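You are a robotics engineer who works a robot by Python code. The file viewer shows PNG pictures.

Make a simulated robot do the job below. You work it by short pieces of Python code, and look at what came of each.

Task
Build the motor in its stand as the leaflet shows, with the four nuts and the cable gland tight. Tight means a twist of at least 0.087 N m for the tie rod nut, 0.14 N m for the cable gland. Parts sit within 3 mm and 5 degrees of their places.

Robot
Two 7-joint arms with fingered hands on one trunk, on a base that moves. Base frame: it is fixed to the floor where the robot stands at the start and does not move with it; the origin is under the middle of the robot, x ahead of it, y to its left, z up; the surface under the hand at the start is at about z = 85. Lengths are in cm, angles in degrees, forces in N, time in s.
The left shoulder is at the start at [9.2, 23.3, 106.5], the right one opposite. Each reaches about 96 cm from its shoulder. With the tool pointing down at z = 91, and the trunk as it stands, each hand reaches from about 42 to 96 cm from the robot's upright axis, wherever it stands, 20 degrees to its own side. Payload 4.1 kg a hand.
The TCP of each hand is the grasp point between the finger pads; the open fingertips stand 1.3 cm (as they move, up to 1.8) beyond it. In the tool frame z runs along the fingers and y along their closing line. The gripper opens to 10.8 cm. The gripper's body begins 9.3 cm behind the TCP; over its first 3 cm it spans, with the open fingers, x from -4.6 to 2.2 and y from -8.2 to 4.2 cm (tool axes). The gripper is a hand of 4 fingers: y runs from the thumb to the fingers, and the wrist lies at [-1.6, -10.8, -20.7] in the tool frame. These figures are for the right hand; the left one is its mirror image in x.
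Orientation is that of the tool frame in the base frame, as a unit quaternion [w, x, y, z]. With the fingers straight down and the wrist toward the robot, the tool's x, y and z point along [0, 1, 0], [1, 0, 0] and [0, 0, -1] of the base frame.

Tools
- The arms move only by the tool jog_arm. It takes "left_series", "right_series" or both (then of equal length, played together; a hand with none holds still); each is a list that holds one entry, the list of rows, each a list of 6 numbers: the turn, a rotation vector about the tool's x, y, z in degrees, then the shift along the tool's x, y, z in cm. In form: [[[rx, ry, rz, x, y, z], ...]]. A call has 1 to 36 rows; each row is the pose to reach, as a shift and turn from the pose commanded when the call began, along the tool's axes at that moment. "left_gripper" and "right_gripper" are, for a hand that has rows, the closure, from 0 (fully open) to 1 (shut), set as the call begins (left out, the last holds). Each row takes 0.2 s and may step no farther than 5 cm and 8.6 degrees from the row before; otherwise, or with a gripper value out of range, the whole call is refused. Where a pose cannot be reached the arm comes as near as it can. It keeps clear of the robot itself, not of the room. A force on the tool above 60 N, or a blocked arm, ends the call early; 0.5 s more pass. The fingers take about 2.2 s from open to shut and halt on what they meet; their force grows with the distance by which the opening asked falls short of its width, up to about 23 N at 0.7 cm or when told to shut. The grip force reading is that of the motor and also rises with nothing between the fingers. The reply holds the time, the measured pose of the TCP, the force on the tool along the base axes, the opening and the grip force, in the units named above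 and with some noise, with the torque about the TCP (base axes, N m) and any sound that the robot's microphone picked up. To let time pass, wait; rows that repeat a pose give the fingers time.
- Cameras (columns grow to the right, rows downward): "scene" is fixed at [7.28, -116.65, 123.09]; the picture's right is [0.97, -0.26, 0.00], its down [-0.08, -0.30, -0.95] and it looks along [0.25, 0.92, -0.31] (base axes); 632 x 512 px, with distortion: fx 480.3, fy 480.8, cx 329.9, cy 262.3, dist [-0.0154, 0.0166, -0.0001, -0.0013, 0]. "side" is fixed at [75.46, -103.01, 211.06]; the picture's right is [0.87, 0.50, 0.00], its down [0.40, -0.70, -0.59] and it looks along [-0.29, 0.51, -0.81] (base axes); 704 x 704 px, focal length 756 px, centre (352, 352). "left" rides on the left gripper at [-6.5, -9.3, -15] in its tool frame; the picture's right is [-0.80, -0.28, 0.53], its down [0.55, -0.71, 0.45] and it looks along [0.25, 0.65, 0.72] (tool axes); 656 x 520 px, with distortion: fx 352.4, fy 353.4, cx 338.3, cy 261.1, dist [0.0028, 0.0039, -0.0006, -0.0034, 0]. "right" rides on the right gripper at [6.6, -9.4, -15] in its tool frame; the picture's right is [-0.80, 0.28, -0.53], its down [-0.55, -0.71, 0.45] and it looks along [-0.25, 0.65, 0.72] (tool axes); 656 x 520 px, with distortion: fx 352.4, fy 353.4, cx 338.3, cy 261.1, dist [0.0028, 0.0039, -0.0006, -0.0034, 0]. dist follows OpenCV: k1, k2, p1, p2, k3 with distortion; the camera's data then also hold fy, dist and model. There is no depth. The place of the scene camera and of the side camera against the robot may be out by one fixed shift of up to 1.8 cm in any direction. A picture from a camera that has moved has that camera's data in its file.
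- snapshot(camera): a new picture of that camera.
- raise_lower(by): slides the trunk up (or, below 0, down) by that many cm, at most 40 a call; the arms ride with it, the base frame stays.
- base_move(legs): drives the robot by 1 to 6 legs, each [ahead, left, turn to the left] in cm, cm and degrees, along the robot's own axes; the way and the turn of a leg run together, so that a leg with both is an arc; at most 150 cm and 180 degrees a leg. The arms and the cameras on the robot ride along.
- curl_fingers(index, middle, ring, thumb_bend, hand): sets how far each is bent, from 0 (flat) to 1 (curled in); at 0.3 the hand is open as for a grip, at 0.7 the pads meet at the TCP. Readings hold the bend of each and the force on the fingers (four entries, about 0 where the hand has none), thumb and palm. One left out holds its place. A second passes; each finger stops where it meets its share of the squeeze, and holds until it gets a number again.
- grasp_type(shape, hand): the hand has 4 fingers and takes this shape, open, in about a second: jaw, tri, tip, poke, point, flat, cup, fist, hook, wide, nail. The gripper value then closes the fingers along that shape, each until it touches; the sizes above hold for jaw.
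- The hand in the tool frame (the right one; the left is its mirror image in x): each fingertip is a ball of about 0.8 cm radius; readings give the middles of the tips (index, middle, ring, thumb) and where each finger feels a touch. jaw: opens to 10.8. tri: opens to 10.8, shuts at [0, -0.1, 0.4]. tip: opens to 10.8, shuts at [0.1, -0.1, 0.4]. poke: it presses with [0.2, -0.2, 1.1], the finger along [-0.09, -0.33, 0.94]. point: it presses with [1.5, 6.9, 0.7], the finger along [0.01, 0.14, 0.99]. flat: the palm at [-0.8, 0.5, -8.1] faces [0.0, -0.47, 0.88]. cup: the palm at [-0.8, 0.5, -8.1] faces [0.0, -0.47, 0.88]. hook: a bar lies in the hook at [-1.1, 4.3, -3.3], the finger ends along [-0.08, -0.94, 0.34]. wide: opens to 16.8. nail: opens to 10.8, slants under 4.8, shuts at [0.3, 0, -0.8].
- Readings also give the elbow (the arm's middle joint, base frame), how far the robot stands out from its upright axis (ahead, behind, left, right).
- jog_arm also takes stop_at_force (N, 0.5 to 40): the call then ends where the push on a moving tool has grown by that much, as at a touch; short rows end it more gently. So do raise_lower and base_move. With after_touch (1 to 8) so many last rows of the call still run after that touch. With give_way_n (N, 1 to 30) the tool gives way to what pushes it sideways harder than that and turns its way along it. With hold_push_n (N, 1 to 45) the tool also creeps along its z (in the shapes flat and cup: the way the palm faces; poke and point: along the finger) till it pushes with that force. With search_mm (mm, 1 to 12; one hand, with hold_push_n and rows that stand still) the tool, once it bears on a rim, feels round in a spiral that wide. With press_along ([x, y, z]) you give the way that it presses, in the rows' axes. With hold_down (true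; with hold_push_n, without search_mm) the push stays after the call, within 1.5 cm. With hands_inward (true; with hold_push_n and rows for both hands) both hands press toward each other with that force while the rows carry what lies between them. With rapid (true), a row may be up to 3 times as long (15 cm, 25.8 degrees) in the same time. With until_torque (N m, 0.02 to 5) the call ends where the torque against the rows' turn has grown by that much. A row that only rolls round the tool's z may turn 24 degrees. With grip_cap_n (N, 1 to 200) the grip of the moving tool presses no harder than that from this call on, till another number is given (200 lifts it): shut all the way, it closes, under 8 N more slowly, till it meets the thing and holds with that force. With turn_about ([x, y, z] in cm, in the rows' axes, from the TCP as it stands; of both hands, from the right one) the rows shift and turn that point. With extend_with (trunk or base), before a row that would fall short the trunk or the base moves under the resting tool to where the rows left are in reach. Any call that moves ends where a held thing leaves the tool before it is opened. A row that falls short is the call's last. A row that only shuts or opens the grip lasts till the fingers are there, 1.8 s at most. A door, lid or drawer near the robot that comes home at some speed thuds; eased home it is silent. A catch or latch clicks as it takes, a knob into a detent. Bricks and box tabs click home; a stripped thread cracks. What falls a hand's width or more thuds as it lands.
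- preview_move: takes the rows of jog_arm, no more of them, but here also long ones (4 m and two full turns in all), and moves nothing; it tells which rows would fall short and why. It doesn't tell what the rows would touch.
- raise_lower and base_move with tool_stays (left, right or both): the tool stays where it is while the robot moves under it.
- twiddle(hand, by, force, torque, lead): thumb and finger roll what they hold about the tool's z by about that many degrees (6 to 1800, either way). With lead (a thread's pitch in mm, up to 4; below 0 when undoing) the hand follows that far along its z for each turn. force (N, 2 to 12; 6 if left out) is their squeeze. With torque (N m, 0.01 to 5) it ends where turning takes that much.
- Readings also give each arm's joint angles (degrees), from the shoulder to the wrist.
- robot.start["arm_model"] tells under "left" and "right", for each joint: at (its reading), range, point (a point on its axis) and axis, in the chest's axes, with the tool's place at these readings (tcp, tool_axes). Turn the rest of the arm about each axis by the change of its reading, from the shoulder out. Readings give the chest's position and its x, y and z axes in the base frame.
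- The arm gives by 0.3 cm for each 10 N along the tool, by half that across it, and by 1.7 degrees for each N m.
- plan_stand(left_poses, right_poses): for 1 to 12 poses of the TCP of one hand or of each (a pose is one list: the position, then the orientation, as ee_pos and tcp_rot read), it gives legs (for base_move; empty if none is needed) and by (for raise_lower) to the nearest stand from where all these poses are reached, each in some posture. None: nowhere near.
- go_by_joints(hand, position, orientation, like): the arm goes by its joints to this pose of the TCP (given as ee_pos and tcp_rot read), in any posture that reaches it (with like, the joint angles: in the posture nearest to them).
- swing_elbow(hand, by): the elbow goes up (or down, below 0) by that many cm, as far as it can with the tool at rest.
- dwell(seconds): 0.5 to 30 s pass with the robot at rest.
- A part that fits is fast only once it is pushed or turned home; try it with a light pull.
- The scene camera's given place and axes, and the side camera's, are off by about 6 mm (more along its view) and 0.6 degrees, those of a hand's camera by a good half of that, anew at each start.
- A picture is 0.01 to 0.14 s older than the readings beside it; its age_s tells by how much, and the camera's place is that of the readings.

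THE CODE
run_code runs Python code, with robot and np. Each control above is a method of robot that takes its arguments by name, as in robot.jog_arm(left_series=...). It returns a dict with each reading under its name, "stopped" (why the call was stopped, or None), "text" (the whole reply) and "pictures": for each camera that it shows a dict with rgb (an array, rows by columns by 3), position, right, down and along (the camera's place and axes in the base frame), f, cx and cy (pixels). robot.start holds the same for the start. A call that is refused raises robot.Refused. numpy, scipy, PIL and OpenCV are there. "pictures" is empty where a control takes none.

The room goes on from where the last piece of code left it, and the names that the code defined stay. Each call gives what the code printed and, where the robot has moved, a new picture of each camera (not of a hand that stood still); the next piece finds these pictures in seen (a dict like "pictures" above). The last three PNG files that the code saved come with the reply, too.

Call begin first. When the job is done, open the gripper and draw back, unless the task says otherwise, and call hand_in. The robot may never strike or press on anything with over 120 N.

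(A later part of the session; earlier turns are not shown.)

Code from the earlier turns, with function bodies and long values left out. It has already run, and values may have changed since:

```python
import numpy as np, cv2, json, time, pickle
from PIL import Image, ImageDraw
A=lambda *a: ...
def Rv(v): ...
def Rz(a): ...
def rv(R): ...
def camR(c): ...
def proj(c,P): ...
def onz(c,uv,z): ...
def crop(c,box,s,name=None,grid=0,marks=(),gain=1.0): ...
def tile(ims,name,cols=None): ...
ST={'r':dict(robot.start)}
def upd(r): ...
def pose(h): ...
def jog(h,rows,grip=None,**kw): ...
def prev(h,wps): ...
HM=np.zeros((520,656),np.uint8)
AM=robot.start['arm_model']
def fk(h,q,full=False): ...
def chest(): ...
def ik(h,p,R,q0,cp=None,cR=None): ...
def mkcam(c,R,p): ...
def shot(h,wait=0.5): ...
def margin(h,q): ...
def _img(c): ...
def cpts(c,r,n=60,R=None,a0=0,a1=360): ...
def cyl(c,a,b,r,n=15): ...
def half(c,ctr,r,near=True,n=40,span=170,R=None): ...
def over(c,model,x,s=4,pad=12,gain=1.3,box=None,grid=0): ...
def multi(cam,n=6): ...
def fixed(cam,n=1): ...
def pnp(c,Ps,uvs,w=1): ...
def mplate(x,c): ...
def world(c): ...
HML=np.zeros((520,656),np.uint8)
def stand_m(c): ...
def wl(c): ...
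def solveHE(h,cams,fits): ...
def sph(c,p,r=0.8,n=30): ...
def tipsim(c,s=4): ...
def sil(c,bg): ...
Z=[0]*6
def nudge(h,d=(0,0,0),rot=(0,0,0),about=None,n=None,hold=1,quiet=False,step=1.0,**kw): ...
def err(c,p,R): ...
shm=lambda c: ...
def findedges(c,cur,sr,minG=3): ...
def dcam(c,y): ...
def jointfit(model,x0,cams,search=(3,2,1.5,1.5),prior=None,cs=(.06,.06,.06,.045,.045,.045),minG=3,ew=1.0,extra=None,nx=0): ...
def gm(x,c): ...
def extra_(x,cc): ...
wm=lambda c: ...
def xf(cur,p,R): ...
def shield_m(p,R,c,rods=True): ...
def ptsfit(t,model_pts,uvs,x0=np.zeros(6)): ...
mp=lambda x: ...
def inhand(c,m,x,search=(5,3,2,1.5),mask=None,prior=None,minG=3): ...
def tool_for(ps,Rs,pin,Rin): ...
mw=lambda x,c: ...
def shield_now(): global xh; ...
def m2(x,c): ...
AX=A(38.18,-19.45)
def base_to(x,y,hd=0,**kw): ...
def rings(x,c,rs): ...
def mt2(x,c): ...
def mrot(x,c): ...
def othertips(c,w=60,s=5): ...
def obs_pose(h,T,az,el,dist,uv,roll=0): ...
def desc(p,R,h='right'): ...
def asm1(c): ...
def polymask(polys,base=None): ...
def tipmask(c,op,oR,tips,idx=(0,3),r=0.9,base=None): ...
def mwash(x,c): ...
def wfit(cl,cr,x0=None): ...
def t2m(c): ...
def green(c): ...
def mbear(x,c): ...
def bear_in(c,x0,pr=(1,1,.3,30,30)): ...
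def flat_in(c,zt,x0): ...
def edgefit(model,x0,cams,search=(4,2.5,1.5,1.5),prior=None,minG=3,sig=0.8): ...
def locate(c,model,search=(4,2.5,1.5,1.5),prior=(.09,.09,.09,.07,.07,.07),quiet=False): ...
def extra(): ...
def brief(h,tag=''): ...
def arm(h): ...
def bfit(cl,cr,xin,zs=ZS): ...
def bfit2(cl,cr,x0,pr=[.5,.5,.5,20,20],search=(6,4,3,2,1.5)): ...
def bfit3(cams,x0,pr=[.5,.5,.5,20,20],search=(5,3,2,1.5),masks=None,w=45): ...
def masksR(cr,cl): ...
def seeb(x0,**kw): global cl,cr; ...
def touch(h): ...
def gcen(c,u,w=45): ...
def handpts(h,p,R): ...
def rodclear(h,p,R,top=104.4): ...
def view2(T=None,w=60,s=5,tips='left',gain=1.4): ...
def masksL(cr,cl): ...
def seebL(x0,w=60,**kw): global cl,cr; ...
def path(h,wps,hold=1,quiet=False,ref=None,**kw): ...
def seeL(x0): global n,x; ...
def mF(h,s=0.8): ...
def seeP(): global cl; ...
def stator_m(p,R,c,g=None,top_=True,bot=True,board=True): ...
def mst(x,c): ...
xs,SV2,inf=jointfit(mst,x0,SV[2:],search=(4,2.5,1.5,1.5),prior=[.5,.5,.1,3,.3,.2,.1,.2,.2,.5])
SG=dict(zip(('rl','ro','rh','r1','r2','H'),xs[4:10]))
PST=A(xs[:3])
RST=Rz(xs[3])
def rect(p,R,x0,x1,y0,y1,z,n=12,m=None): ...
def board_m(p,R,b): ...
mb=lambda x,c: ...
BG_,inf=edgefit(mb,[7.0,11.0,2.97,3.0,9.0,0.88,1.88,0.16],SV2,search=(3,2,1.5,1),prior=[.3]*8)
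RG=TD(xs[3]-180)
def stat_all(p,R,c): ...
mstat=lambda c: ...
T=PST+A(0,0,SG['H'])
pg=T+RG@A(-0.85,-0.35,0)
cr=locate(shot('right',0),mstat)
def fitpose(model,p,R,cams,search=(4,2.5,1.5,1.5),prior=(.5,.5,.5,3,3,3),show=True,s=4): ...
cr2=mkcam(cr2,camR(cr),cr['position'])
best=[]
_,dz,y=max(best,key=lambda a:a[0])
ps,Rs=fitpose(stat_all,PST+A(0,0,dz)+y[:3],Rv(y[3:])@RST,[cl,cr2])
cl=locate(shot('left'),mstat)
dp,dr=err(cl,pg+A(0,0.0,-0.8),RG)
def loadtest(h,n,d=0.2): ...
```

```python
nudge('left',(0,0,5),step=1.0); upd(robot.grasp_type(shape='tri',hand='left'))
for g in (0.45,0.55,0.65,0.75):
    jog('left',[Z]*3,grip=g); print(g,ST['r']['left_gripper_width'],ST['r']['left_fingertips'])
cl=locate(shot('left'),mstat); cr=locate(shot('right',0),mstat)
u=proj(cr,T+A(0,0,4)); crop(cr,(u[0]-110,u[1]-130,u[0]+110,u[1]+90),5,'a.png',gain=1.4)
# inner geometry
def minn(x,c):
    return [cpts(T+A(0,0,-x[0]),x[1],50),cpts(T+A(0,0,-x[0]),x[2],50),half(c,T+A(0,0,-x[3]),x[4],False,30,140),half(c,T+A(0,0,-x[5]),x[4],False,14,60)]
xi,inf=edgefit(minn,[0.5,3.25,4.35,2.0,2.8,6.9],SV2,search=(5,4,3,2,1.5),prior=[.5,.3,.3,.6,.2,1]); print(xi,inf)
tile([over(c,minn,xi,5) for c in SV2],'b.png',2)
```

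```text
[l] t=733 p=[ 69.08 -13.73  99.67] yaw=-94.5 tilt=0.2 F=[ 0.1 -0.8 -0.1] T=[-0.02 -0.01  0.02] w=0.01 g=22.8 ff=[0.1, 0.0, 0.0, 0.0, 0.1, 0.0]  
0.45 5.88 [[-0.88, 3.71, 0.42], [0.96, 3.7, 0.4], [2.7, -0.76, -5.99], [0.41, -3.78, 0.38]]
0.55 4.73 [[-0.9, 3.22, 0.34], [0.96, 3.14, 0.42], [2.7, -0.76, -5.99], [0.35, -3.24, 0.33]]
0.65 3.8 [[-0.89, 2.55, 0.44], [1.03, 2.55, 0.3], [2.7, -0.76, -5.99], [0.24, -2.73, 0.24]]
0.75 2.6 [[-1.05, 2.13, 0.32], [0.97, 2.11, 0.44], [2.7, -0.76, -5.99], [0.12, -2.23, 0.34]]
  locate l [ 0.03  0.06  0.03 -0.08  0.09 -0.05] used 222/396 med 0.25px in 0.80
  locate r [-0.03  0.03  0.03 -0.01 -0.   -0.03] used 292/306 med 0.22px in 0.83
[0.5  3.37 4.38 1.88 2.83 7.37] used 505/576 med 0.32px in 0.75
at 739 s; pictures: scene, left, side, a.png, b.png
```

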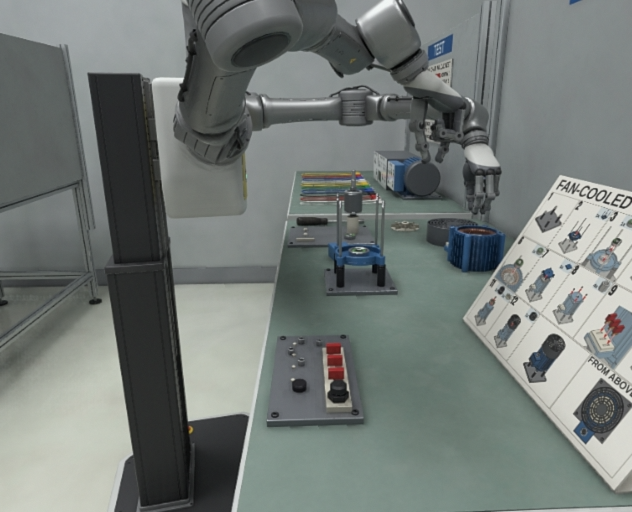

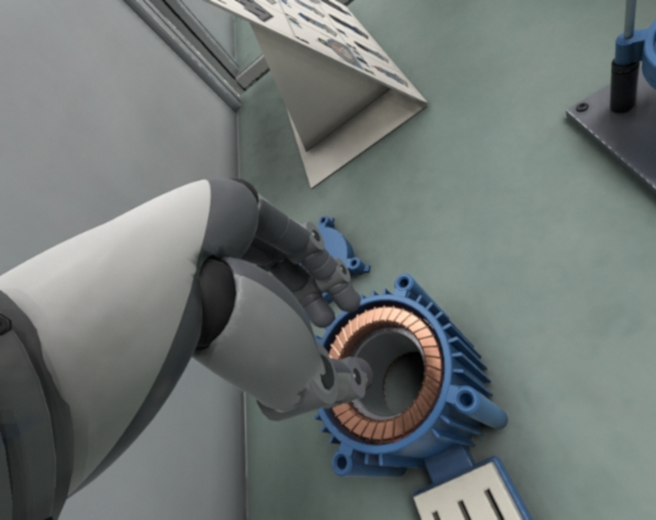

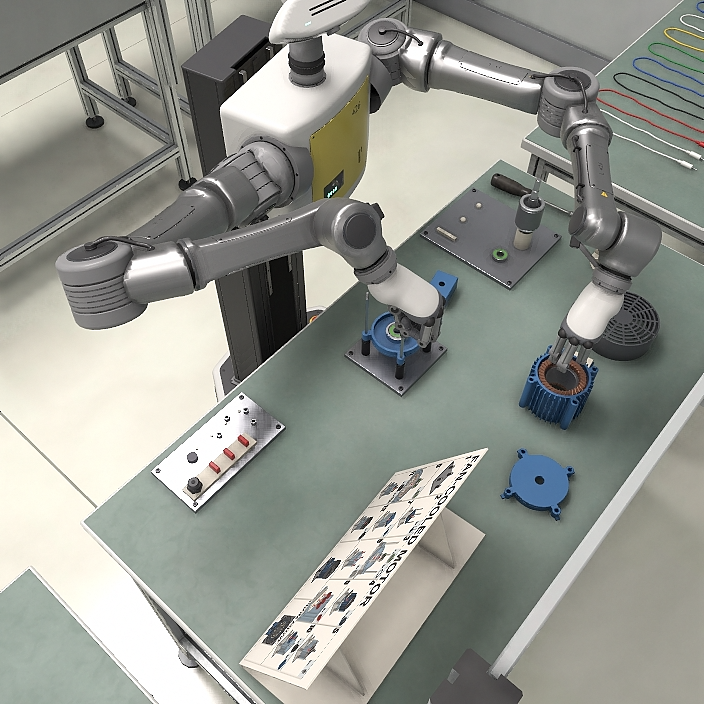

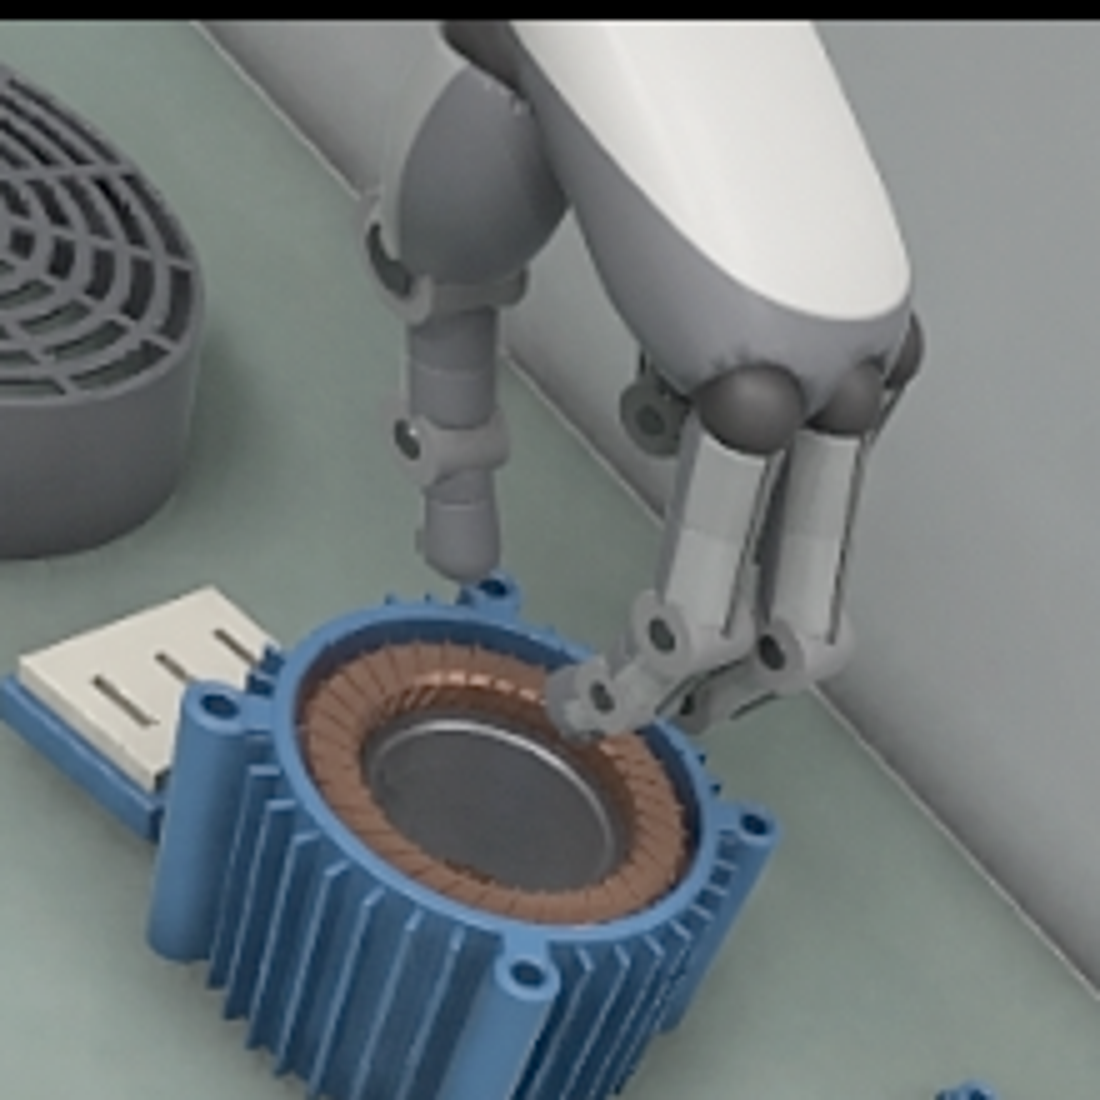

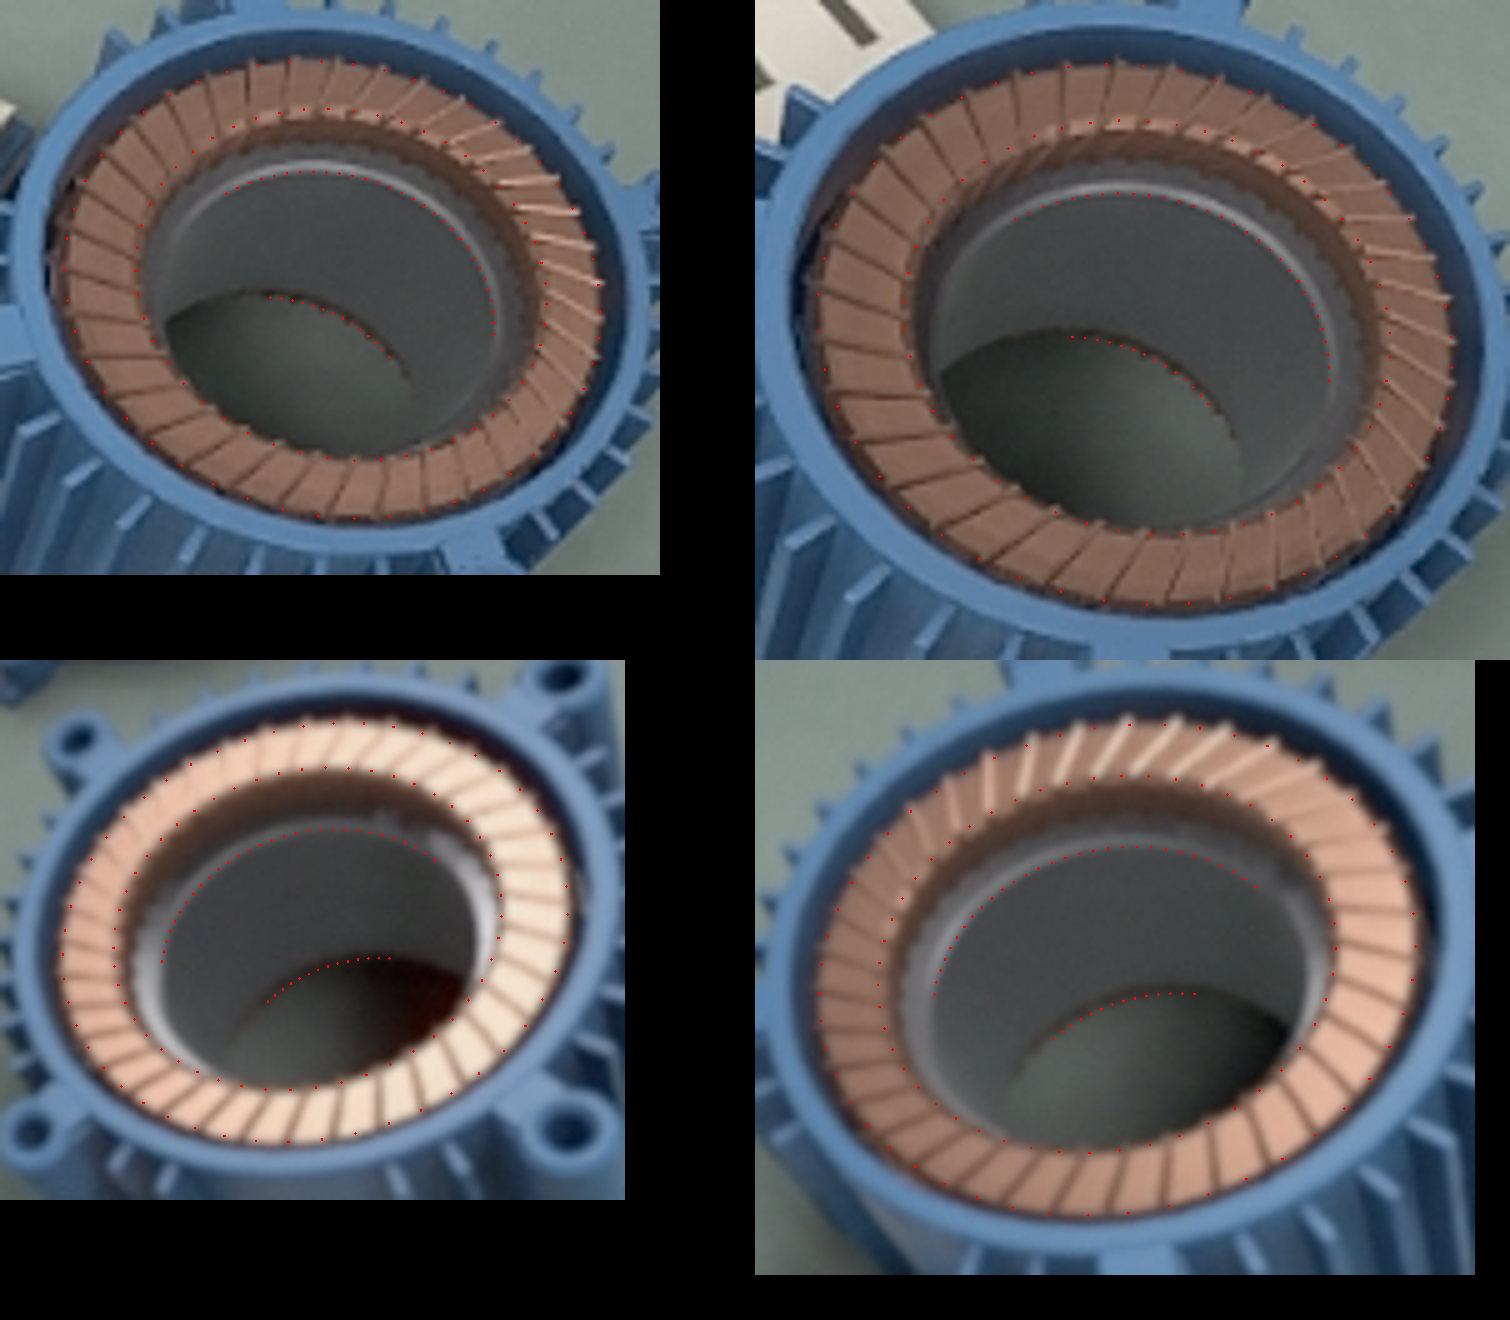

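```python
def armpts(h,q,cp=None,cR=None):
    if cp is None: cp,cR=chest()
    P,T_,pts,axs=fk(h,q,True); return np.array([cR@a+cp for a in pts]+[cR@P+cp])
for h in ('left','right'):
    q=A(ST['r'][h+'_joint angles']); p,R=pose(h); print(h,(armpts(h,q)[3:]-p)@R); print(A(AM[h]['range']).T)
def pinch_pose(h,ps,Rs,tilt=25,depth=2.6,w=3.1):
    """wall pinch on the finned sides; Rs x toward the board (board toward the robot): left hand on -y of Rs"""
    o=Rs@A(0,-1 if h=='left' else 1,0); up=Rs[:,2]; t=np.radians(tilt)
    y=-o*np.cos(t)+up*np.sin(t); z=-up*np.cos(t)-o*np.sin(t); R=np.array([np.cross(y,z),y,z]).T
    half_=(w+1.25)/2; mid=ps+up*(SG['H']-depth-half_*np.tan(t))+o*(2.83+w/2)
    return mid-R@A(0,0,0.35),R
RF=Rz(168.61)
for nm,ps_,b,zt in (('pick',A(62,-11,85.32),(-8,-4,-8),130),('pick',A(62,-11,85.32),(-8,-4,-8),120),('high',A(*AX,106),(-18,-8,-11),130),('seat',A(*AX,92.5),(-18,-8,-11),130),('high',A(*AX,106),(-12,-8,-11),130)):
    cp=A(b[0],b[1],zt); cR=Rz(b[2]); print(nm,b,zt)
    for h,q0 in (('left',[100,20,-80,75,100,-50,0]),('right',[35,80,-15,110,90,-80,0]),('right',[100,20,-80,75,100,-50,0])):
        p,R=pinch_pose(h,ps_,RF); q,e=ik(h,p,R,q0,cp,cR); print('  ',h,np.round(q),round(e,1),'margin',round(margin(h,q)),'elbow',armpts(h,q,cp,cR)[3].round(),'wrist',armpts(h,q,cp,cR)[5].round())
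```

```text
left [[-22.18 -36.16 -22.99]
 [-14.55 -28.21 -23.12]
 [  1.21 -11.07 -21.03]
 [  1.23  -7.75 -16.64]
 [ -0.33  -0.19  -0.36]]
[[ -66.  -23. -147.    2. -164. -115. -172.]
 [ 170.  147.  147.  144.  164.  115.  172.]]
right [[-22.44 -38.05 -18.56]
 [-15.7  -29.34 -19.18]
 [ -1.07 -11.2  -20.99]
 [ -1.08  -7.89 -16.6 ]
 [  0.46  -0.33  -0.32]]
[[ -66.  -23. -147.    2. -164. -115. -172.]
 [ 170.  147.  147.  144.  164.  115.  172.]]
pick (-8, -4, -8) 130
   left [ 59.  30. -53.  51. 127. -66. -85.] 0 margin 37 elbow [ 39.  25. 116.] wrist [ 68.  11. 105.]
   right [ 48.  23. -34.  65.  99. -63. -67.] 0 margin 46 elbow [ 26. -42. 109.] wrist [ 59. -34. 105.]
   right [ 57.  31. -56.  63. 123. -51. -73.] 0 margin 41 elbow [ 28. -45. 115.] wrist [ 59. -34. 105.]
pick (-8, -4, -8) 120
   left [ 63.  38. -54.  65. 128. -64. -73.] 0 margin 36 elbow [ 39.  29. 111.] wrist [ 68.  11. 105.]
   right [ 51.  28. -32.  77.  98. -66. -53.] 0 margin 49 elbow [ 26. -44. 102.] wrist [ 59. -34. 105.]
   right [ 63.  38. -58.  75. 123. -49. -61.] 0 margin 41 elbow [ 28. -48. 110.] wrist [ 59. -34. 105.]
high (-18, -8, -11) 130
   left [ 67.  59. -61. 111. 123. -39. -43.] 0 margin 33 elbow [ 28.  33. 128.] wrist [ 44.   3. 126.]
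   right [ 44.  42. -26. 112.  99. -67. -31.] 0 margin 32 elbow [  8. -58. 113.] wrist [ 35. -42. 126.]
   right [ 66.  60. -61. 111. 124. -39. -44.] 0 margin 33 elbow [  8. -64. 129.] wrist [ 35. -42. 126.]
seat (-18, -8, -11) 130
   left [ 57.  52. -66. 104. 120. -36. -56.] 0 margin 40 elbow [ 27.  31. 121.] wrist [ 44.   3. 112.]
   right [ 35.  38. -32. 105.  95. -62. -45.] 0 margin 39 elbow [  4. -57. 107.] wrist [ 35. -42. 112.]
   right [ 56.  54. -65. 104. 122. -36. -57.] 0 margin 40 elbow [  8. -62. 121.] wrist [ 35. -42. 112.]
high (-12, -8, -11) 130
   left [ 70.  63. -68. 124. 117. -29. -34.] 0 margin 20 elbow [ 33.  35. 131.] wrist [ 44.   3. 126.]
   right [ 38.  46. -25. 124.  98. -64. -25.] 0 margin 20 elbow [ 10. -61. 112.] wrist [ 35. -42. 126.]
   right [ 67.  68. -65. 124. 122. -32. -40.] 0 margin 20 elbow [ 11. -66. 131.] wrist [ 35. -42. 126.]
at 739 s; pictures: none, as the robot has not moved
```

```python
upd(robot.grasp_type(shape='wide',hand='left')); jog('left',[Z]*2,grip=0.2)
cl=shot('left'); cl['mask']=HML; cr2=shot('right',0); cr2=mkcam(cr2,camR(cr),cr['position']); cr2['mask']=HM
ps,Rs=fitpose(stat_all,PST,RST,[cl,cr2]); print(ps,rv(Rs))
cl=locate(cl,mstat); dp,dr=err(cl,pg+A(0,0.05,-2.4),RG); print(dp,dr); nudge('left',dp,dr,stop_at_force=5)
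jog('left',[Z]*8,grip=1.0,grip_cap_n=200); mF('left')
p,R=pose('left'); c0=A(*PST[:2],p[2]); c1=A(62.5,-12,p[2]); da=168.61-xs[3]
wps=[]
for f in np.linspace(0,1,25)[1:]:
    Q=Rz(da*f); wps.append((c0+(c1-c0)*f+Q@(p-c0)+A(0,0,0.4*min(1,f*8)),Q@R))
print(prev('left',wps[3::4])[:200])
```

```text
fit [-0.05  0.13 -0.05  0.56  0.4   0.72] used 454/702 med 0.36px in 0.69
[ 69.92 -13.93  85.27] [ 0.75 -0.1  86.12]
  locate l [ 0.03  0.07  0.03 -0.08  0.09 -0.04] used 226/396 med 0.26px in 0.79
[-0.01  0.32 -8.07] [-0.12  0.2  -0.11]
[l] t=747 p=[ 69.15 -13.55  91.67] yaw=-94.6 tilt=0.2 F=[-0.3  0.4  0. ] T=[-0.02  0.01  0.03] w=13.45 g=0.0 ff=[0.1, 0.0, 0.0, 0.1, 0.0, 0.1]  
  meanF [1.39, 3.08, 2.8] ff [16.2, 10.6, 8.4, 0.0, 37.4, 0.0] w 10.67
  touch [' [[-0.78, 5.99, -2.11], [0.84, 6.29, 0.2], [2.67, 6.04, -0.02], [0.57, -5.3, -2.23]]'] tips [[-0.96, 6.79, -0.06], [0.71, -5.88, 0.08]]
every row is in reach
left fingertips at the last pose, as now bent (base frame): [[68.2, -15.2, 92.1], [68.5, -13.3, 91.8], [68.6, -11.5, 92.1], [56.1, -11.0, 91.9]]
at 751 s; pictures: scene, left, side
```

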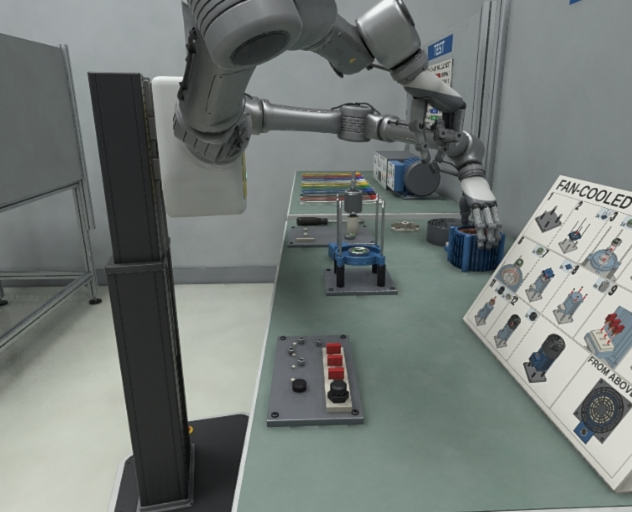

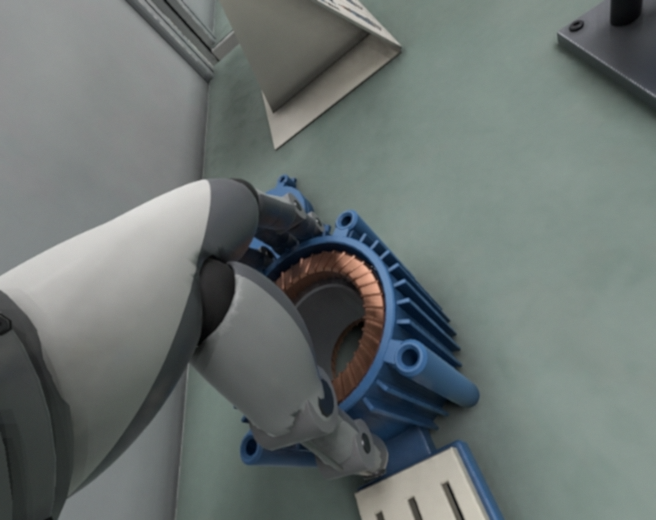

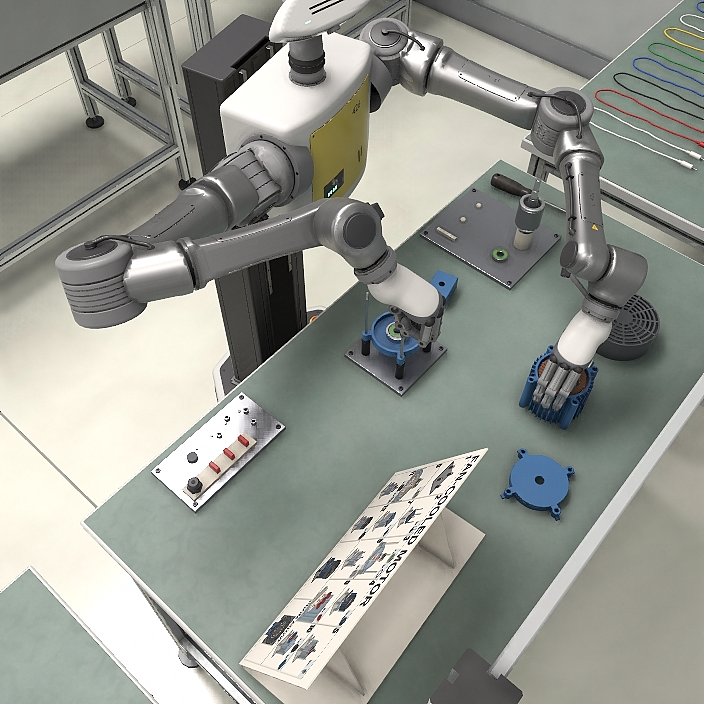

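```python
pW,RW=p,R
path('left',wps[:8]); mF('left',0.6); print(ST['r']['left_torque'])
def statnow(guess_p,guess_R,useR=True):
    global cl,cr2
    cl=shot('left'); cl['mask']=HML; cr2=shot('right',0); cr2['mask']=HM
    return fitpose(stat_all,guess_p,guess_R,[cl,cr2] if useR else [cl],search=(7,5,3,2,1.5,1.5),prior=(.5,.5,.2,1,1,4))
p1,R1=pose('left'); Q=R1@RW.T; yw=rv(Q)[2]; g=p1+Rz(yw)@(PST-pW); g[2]=PST[2]
ps,Rs=statnow(g,Rz(yw)@RST); print(ps,rv(Rs))
```

```text
[l] t=753 p=[ 66.6  -13.11  92.37] yaw=-68.1 tilt=0.2 F=[10.7  0.8  6.3] T=[ 0.09  0.3  -0.8 ] w=10.04 g=22.9 ff=[12.8, 10.7, 4.2, 0.0, 37.2, 0.0]  
  meanF [11.61, 1.75, 7.32] ff [14.0, 9.8, 4.3, 0.0, 37.7, 0.0] w 10.0
  touch [' [[-0.67, 4.78, -1.71], [1.06, 5.83, 0.28], [2.91, 6.26, -0.23], [0.38, -4.89, -0.95]]'] tips [[-1.07, 5.42, 0.49], [0.57, -5.43, 0.33]]
[0.06, 0.25, -0.95]
  fit [0.01 0.1  0.19 0.46 0.53 1.5 ] used 342/826 med 0.73px in 0.42
[ 67.61 -13.26  85.51] [  0.82  -0.1  113.04]
at 754 s; pictures: scene, left, side
```

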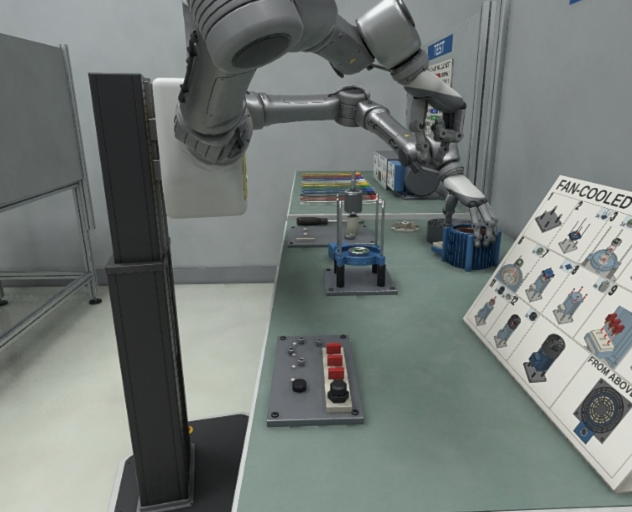

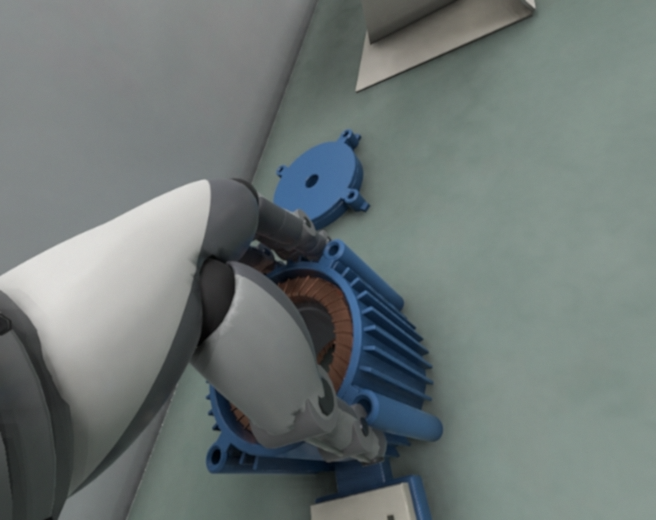

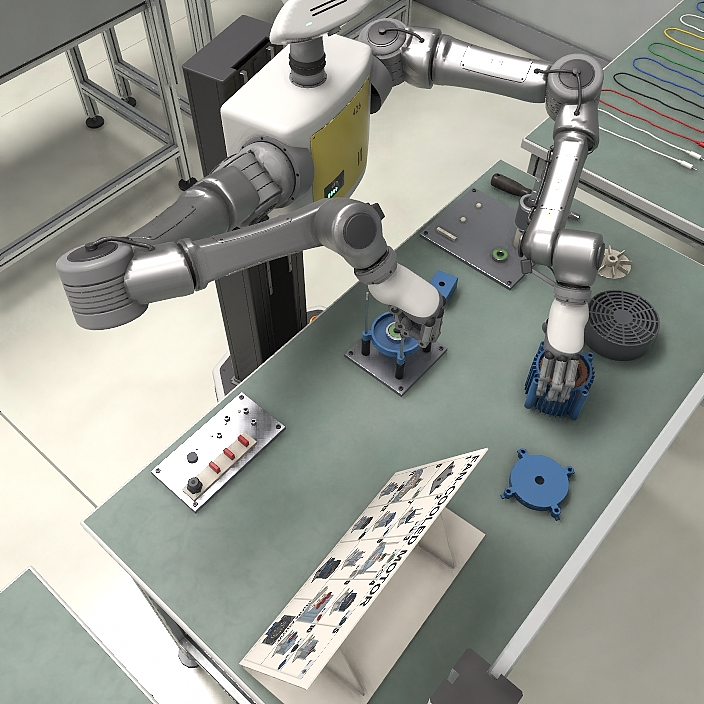

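```python
u=proj(cr2,A(68,-13,91)); a=crop(cr2,(u[0]-120,u[1]-120,u[0]+100,u[1]+80),4,gain=1.4,grid=20)
sc=fixed('scene',3); u=proj(sc,A(68,-13,91)); b=crop(sc,(u[0]-55,u[1]-55,u[0]+55,u[1]+45),8,gain=1.4)
tile([a,b],'b.png')
```

```text
at 754 s; pictures: b.png
```

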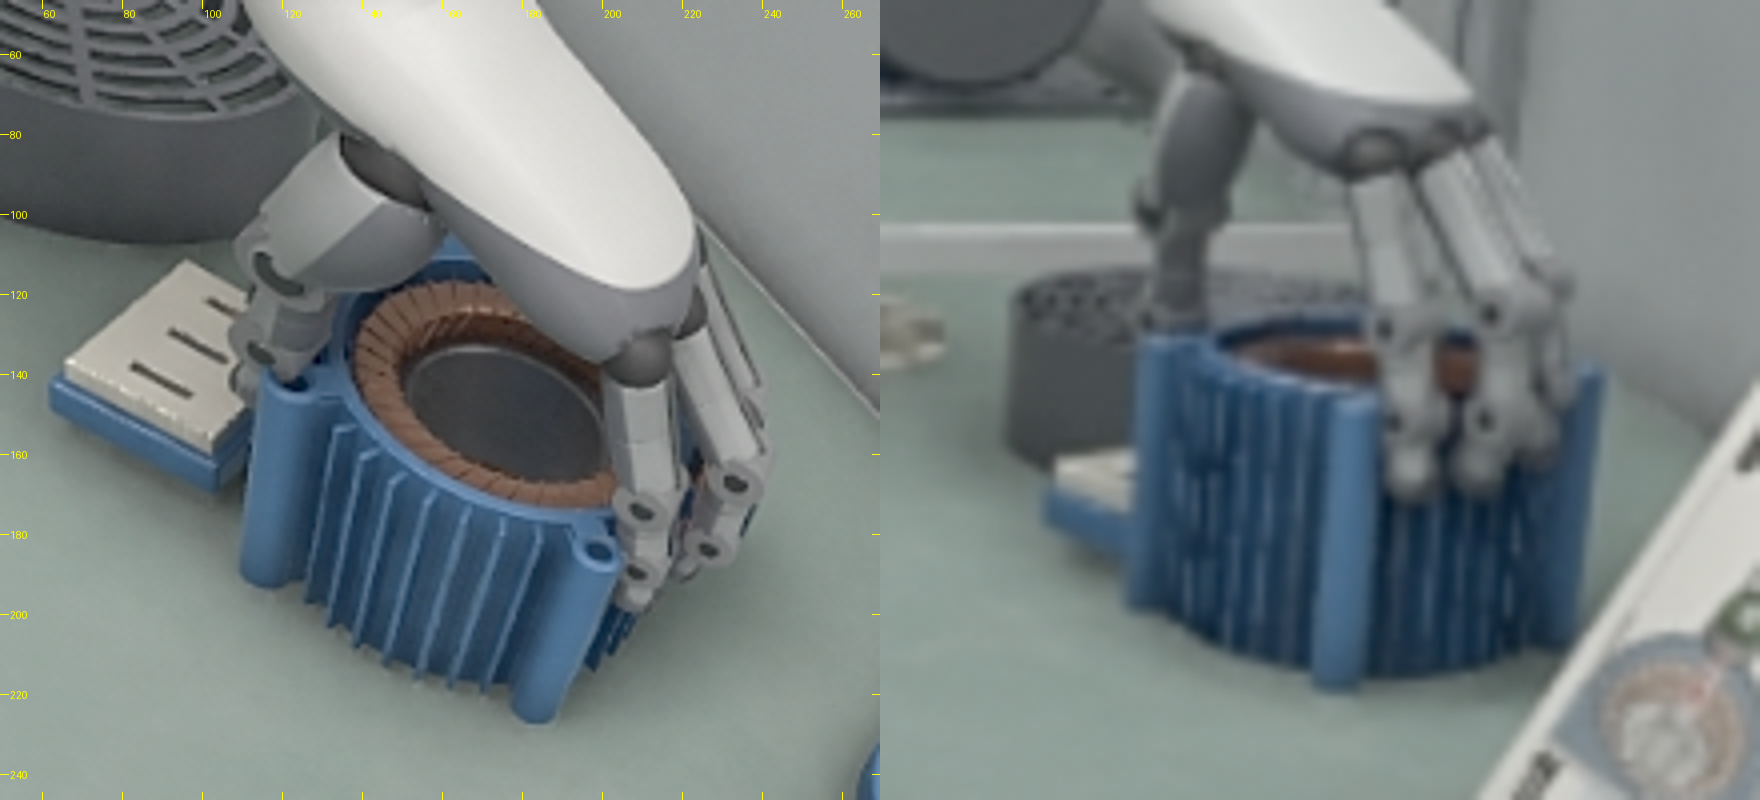

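```python
nudge('left',(0.25,0.03,0.2),(0,0,-1.6),n=3); jog('left',[Z]*4,grip=0.15); brief('left'); nudge('left',(0,0,4),step=1)
def findstat(cams,p0,yaws,dxy=(0,)):
    best=[]
    for yw in yaws:
      for dx in dxy:
       for dy in dxy:
        m=lambda x,c: stat_all(A(p0)+A(dx+x[0],dy+x[1],x[2]),Rz(yw+x[3]),c)
        y,inf=edgefit(m,np.zeros(4),cams,search=(7,4,2,1.5),prior=[1,1,.1,5]); best.append((int(inf.split()[1].split('/')[0])*float(inf.split()[-1]),A(p0)+A(dx+y[0],dy+y[1],y[2]),yw+y[3],inf))
    b=max(best,key=lambda a:a[0]); print('  found',b); return b[1],b[2]
cl=shot('left'); cl['mask']=HML; cr2=shot('right',0); cr2['mask']=HM
ps,yw=findstat([cl,cr2],A(68.3,-13.3,85.32),(92,98,104,110),(-.5,.5))
ps,Rs=fitpose(stat_all,ps,Rz(yw),[cl,cr2]); Image.open('a.png').save('b.png')
```

```text
[l] t=756 p=[ 66.66 -13.09  92.25] yaw=-69.3 tilt=0.5 F=[1.9 1.4 4.3] T=[-0.06  0.12 -0.36] w=10.0 g=22.8 ff=[11.8, 9.7, 4.6, 0.0, 36.7, 0.1]  
[l] t=758 p=[ 66.69 -13.09  92.25] yaw=-69.3 tilt=0.5 F=[-0.1 -0.2  0.1] T=[ 0.03  0.   -0.02] w=14.35 g=0.1 ff=[0.1, 0.0, 0.0, 0.0, 0.0, 0.1]  
[l] t=760 p=[ 66.57 -13.2   96.25] yaw=-68.7 tilt=0.2 F=[ 0.2 -0.3  0.2] T=[ 0.03 -0.02 -0.01] w=14.35 g=0.1 ff=[0.0, 0.0, 0.0, 0.0, 0.0, 0.1]  
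Traceback (most recent call last):
  File "code142", line 11, in <module>
    ps,yw=findstat([cl,cr2],A(68.3,-13.3,85.32),(92,98,104,110),(-.5,.5))
          ~~~~~~~~^^^^^^^^^^^^^^^^^^^^^^^^^^^^^^^^^^^^^^^^^^^^^^^^^^^^^^^
  File "code142", line 8, in findstat
    y,inf=edgefit(m,np.zeros(4),cams,search=(7,4,2,1.5),prior=[1,1,.1,5]); best.append((int(inf.split()[1].split('/')[0])*float(inf.split()[-1]),A(p0)+A(dx+y[0],dy+y[1],y[2]),yw+y[3],inf))
          ~~~~~~~^^^^^^^^^^^^^^^^^^^^^^^^^^^^^^^^^^^^^^^^^^^^^^^^^^^^^^^^
ValueError: operands could not be broadcast together with shapes (430,2) (306,2)
at 760 s; pictures: scene, left, side
```

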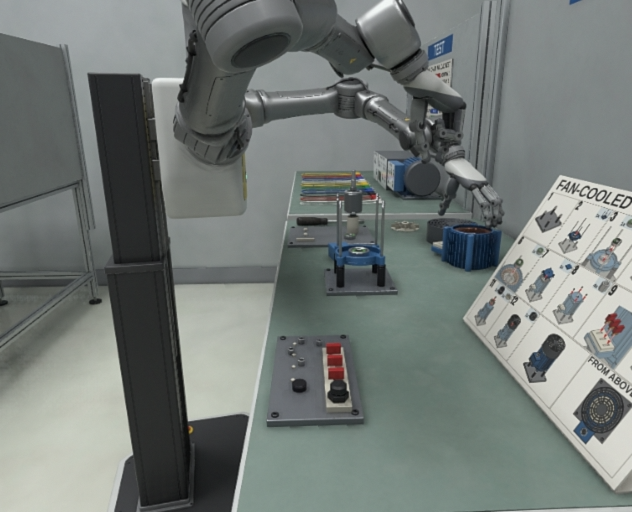

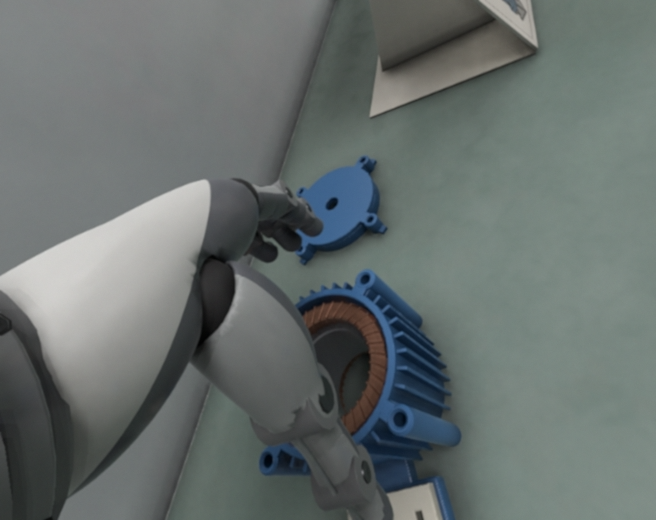

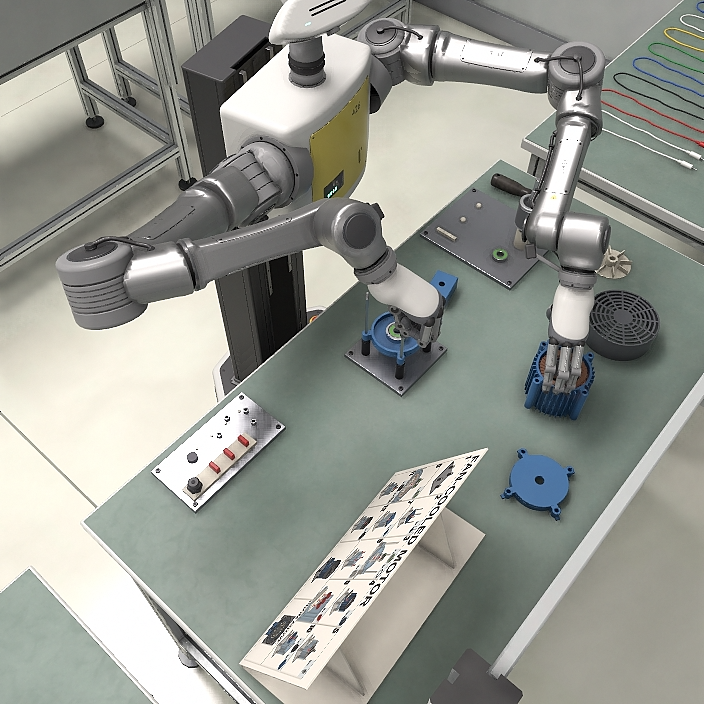

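```python
def stat_v(p,R,c,ref):
    g=SG; H=g['H']; T=p+R@A(0,0,H); out=[]; v=ref[1].T@(c.get('vpos',c['position'])-ref[0]); va=np.arctan2(v[1],v[0])
    if v[2]>H+1: out+=[cpts(T,g['r2'],70,R)]+[cpts(T,g['r1'],12,R,a-33,a+33) for a in (0,90,180,270)]
    for k in range(4):
        a=np.radians(45+90*k); L=R@A(g['rl']*np.cos(a),g['rl']*np.sin(a),0)
        if v[2]>H+1: out+=[cpts(T+L,g['rh'],14,R),cpts(T+L,g['ro'],16,R,45+90*k-120,45+90*k+120)]
        if np.cos(a-va)>0.25: out+=cyl(c,p+L+R[:,2]*0.5,T+L-R[:,2]*0.5,g['ro'],12)+[half(c,p+L,g['ro'],True,10,140,R)]
    if v[0]>-6 and v[2]>4: out+=board_m(p,R,BG_)
    return out
def fitstat(p,R,cams,search=(4,2.5,1.5,1.5),prior=(.5,.5,.5,3,3,3),show=True,s=4,name='a.png'):
    m=lambda x,c: stat_v(p+x[:3],Rv(x[3:6])@R,c,(p,R))
    x,inf=edgefit(m,np.zeros(6),cams,search=search,prior=list(prior)); ST['inf']=inf
    if show: print('  fit',x,inf); tile([over(c,m,x,s) for c in cams],name)
    return p+x[:3],Rv(x[3:6])@R
def score(): inf=ST['inf']; return int(inf.split()[1].split('/')[0])*float(inf.split()[-1])
def findstat(cams,p0,yaws,dxy=(0,)):
    best=[]
    for yw in yaws:
      for dx in dxy:
       for dy in dxy:
        a,b=fitstat(A(p0)+A(dx,dy,0),Rz(yw),cams,(7,4,2,1.5),(1,1,.1,.1,.1,5),show=False); best.append((score(),a,b))
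    b=max(best,key=lambda a:a[0]); a,b=fitstat(b[1],b[2],cams,name='b.png'); print('  found',a,rv(b)); return a,b
ps,Rs=findstat([cl,cr2],A(68.3,-13.3,85.32),(92,98,104,110),(-.5,.5))
```

```text
fit [ 0.08 -0.07  0.08 -0.98 -0.26 -0.2 ] used 419/826 med 0.57px in 0.53
  found [ 68.97 -13.9   85.54] [ -0.91   0.75 109.1 ]
at 760 s; pictures: b.png
```

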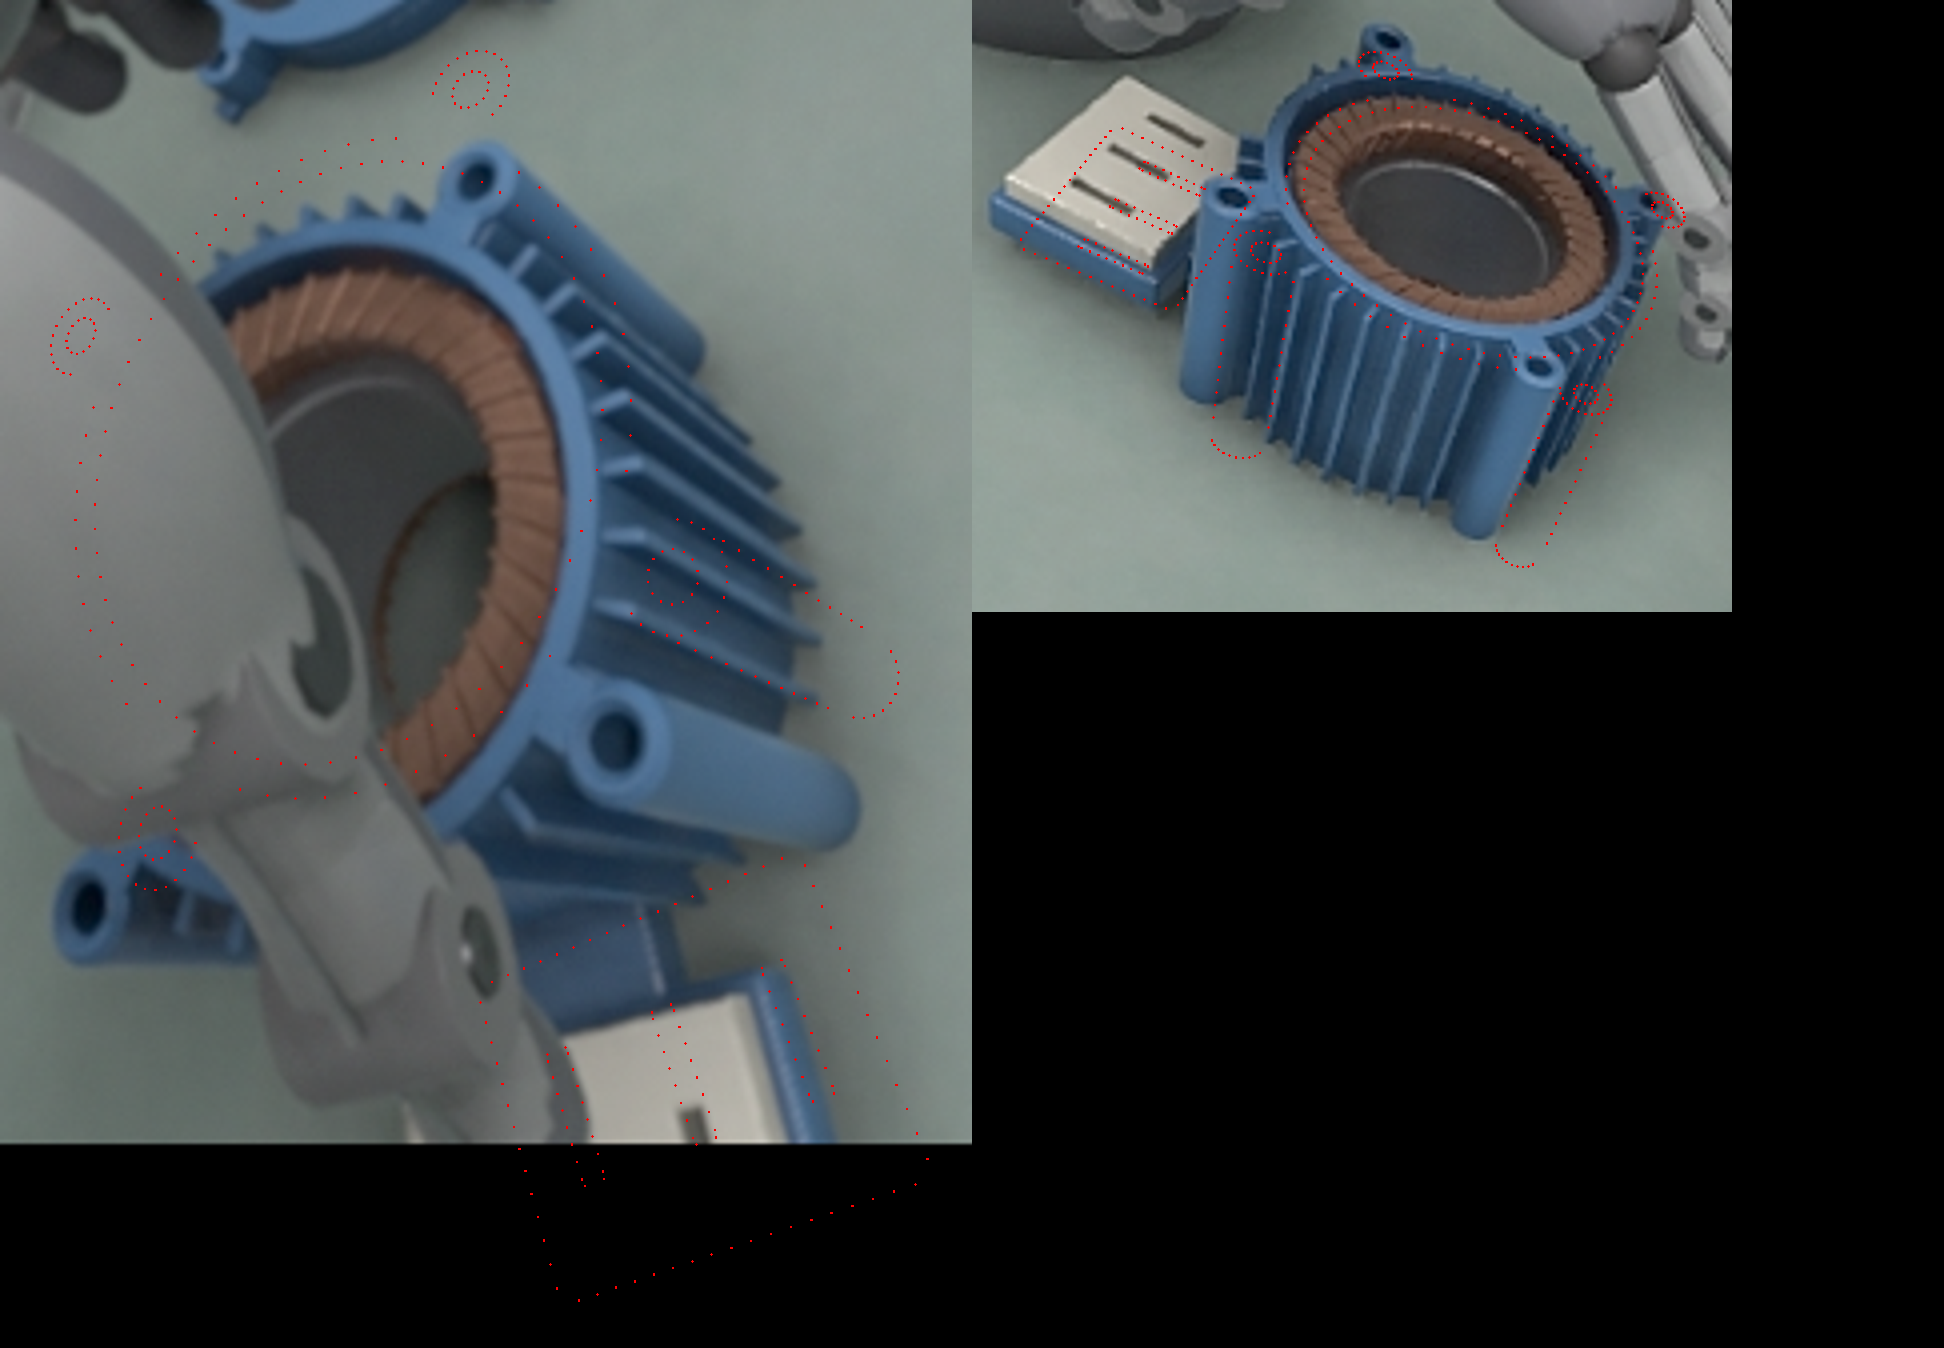

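```python
Pq=[onz(cl,u,94.05) for u in ((365,277),(399,419),(267,461))]; c0=(Pq[0]+Pq[2])/2; d=(Pq[1]+Pq[2])/2-c0; yw=np.degrees(np.arctan2(d[1],d[0])); print(c0,yw)
ps,Rs=fitstat(A(c0[0],c0[1],85.32),Rz(yw),[cl,cr2],name='b.png',s=3); print(ps,rv(Rs))
```

```text
[ 69.61 -12.52  94.05] 102.17801593450463
  fit [ 0.03  0.03 -0.09  0.08 -0.02  0.51] used 467/702 med 0.32px in 0.74
[ 69.64 -12.49  85.23] [  0.04  -0.09 102.69]
at 760 s; pictures: b.png
```

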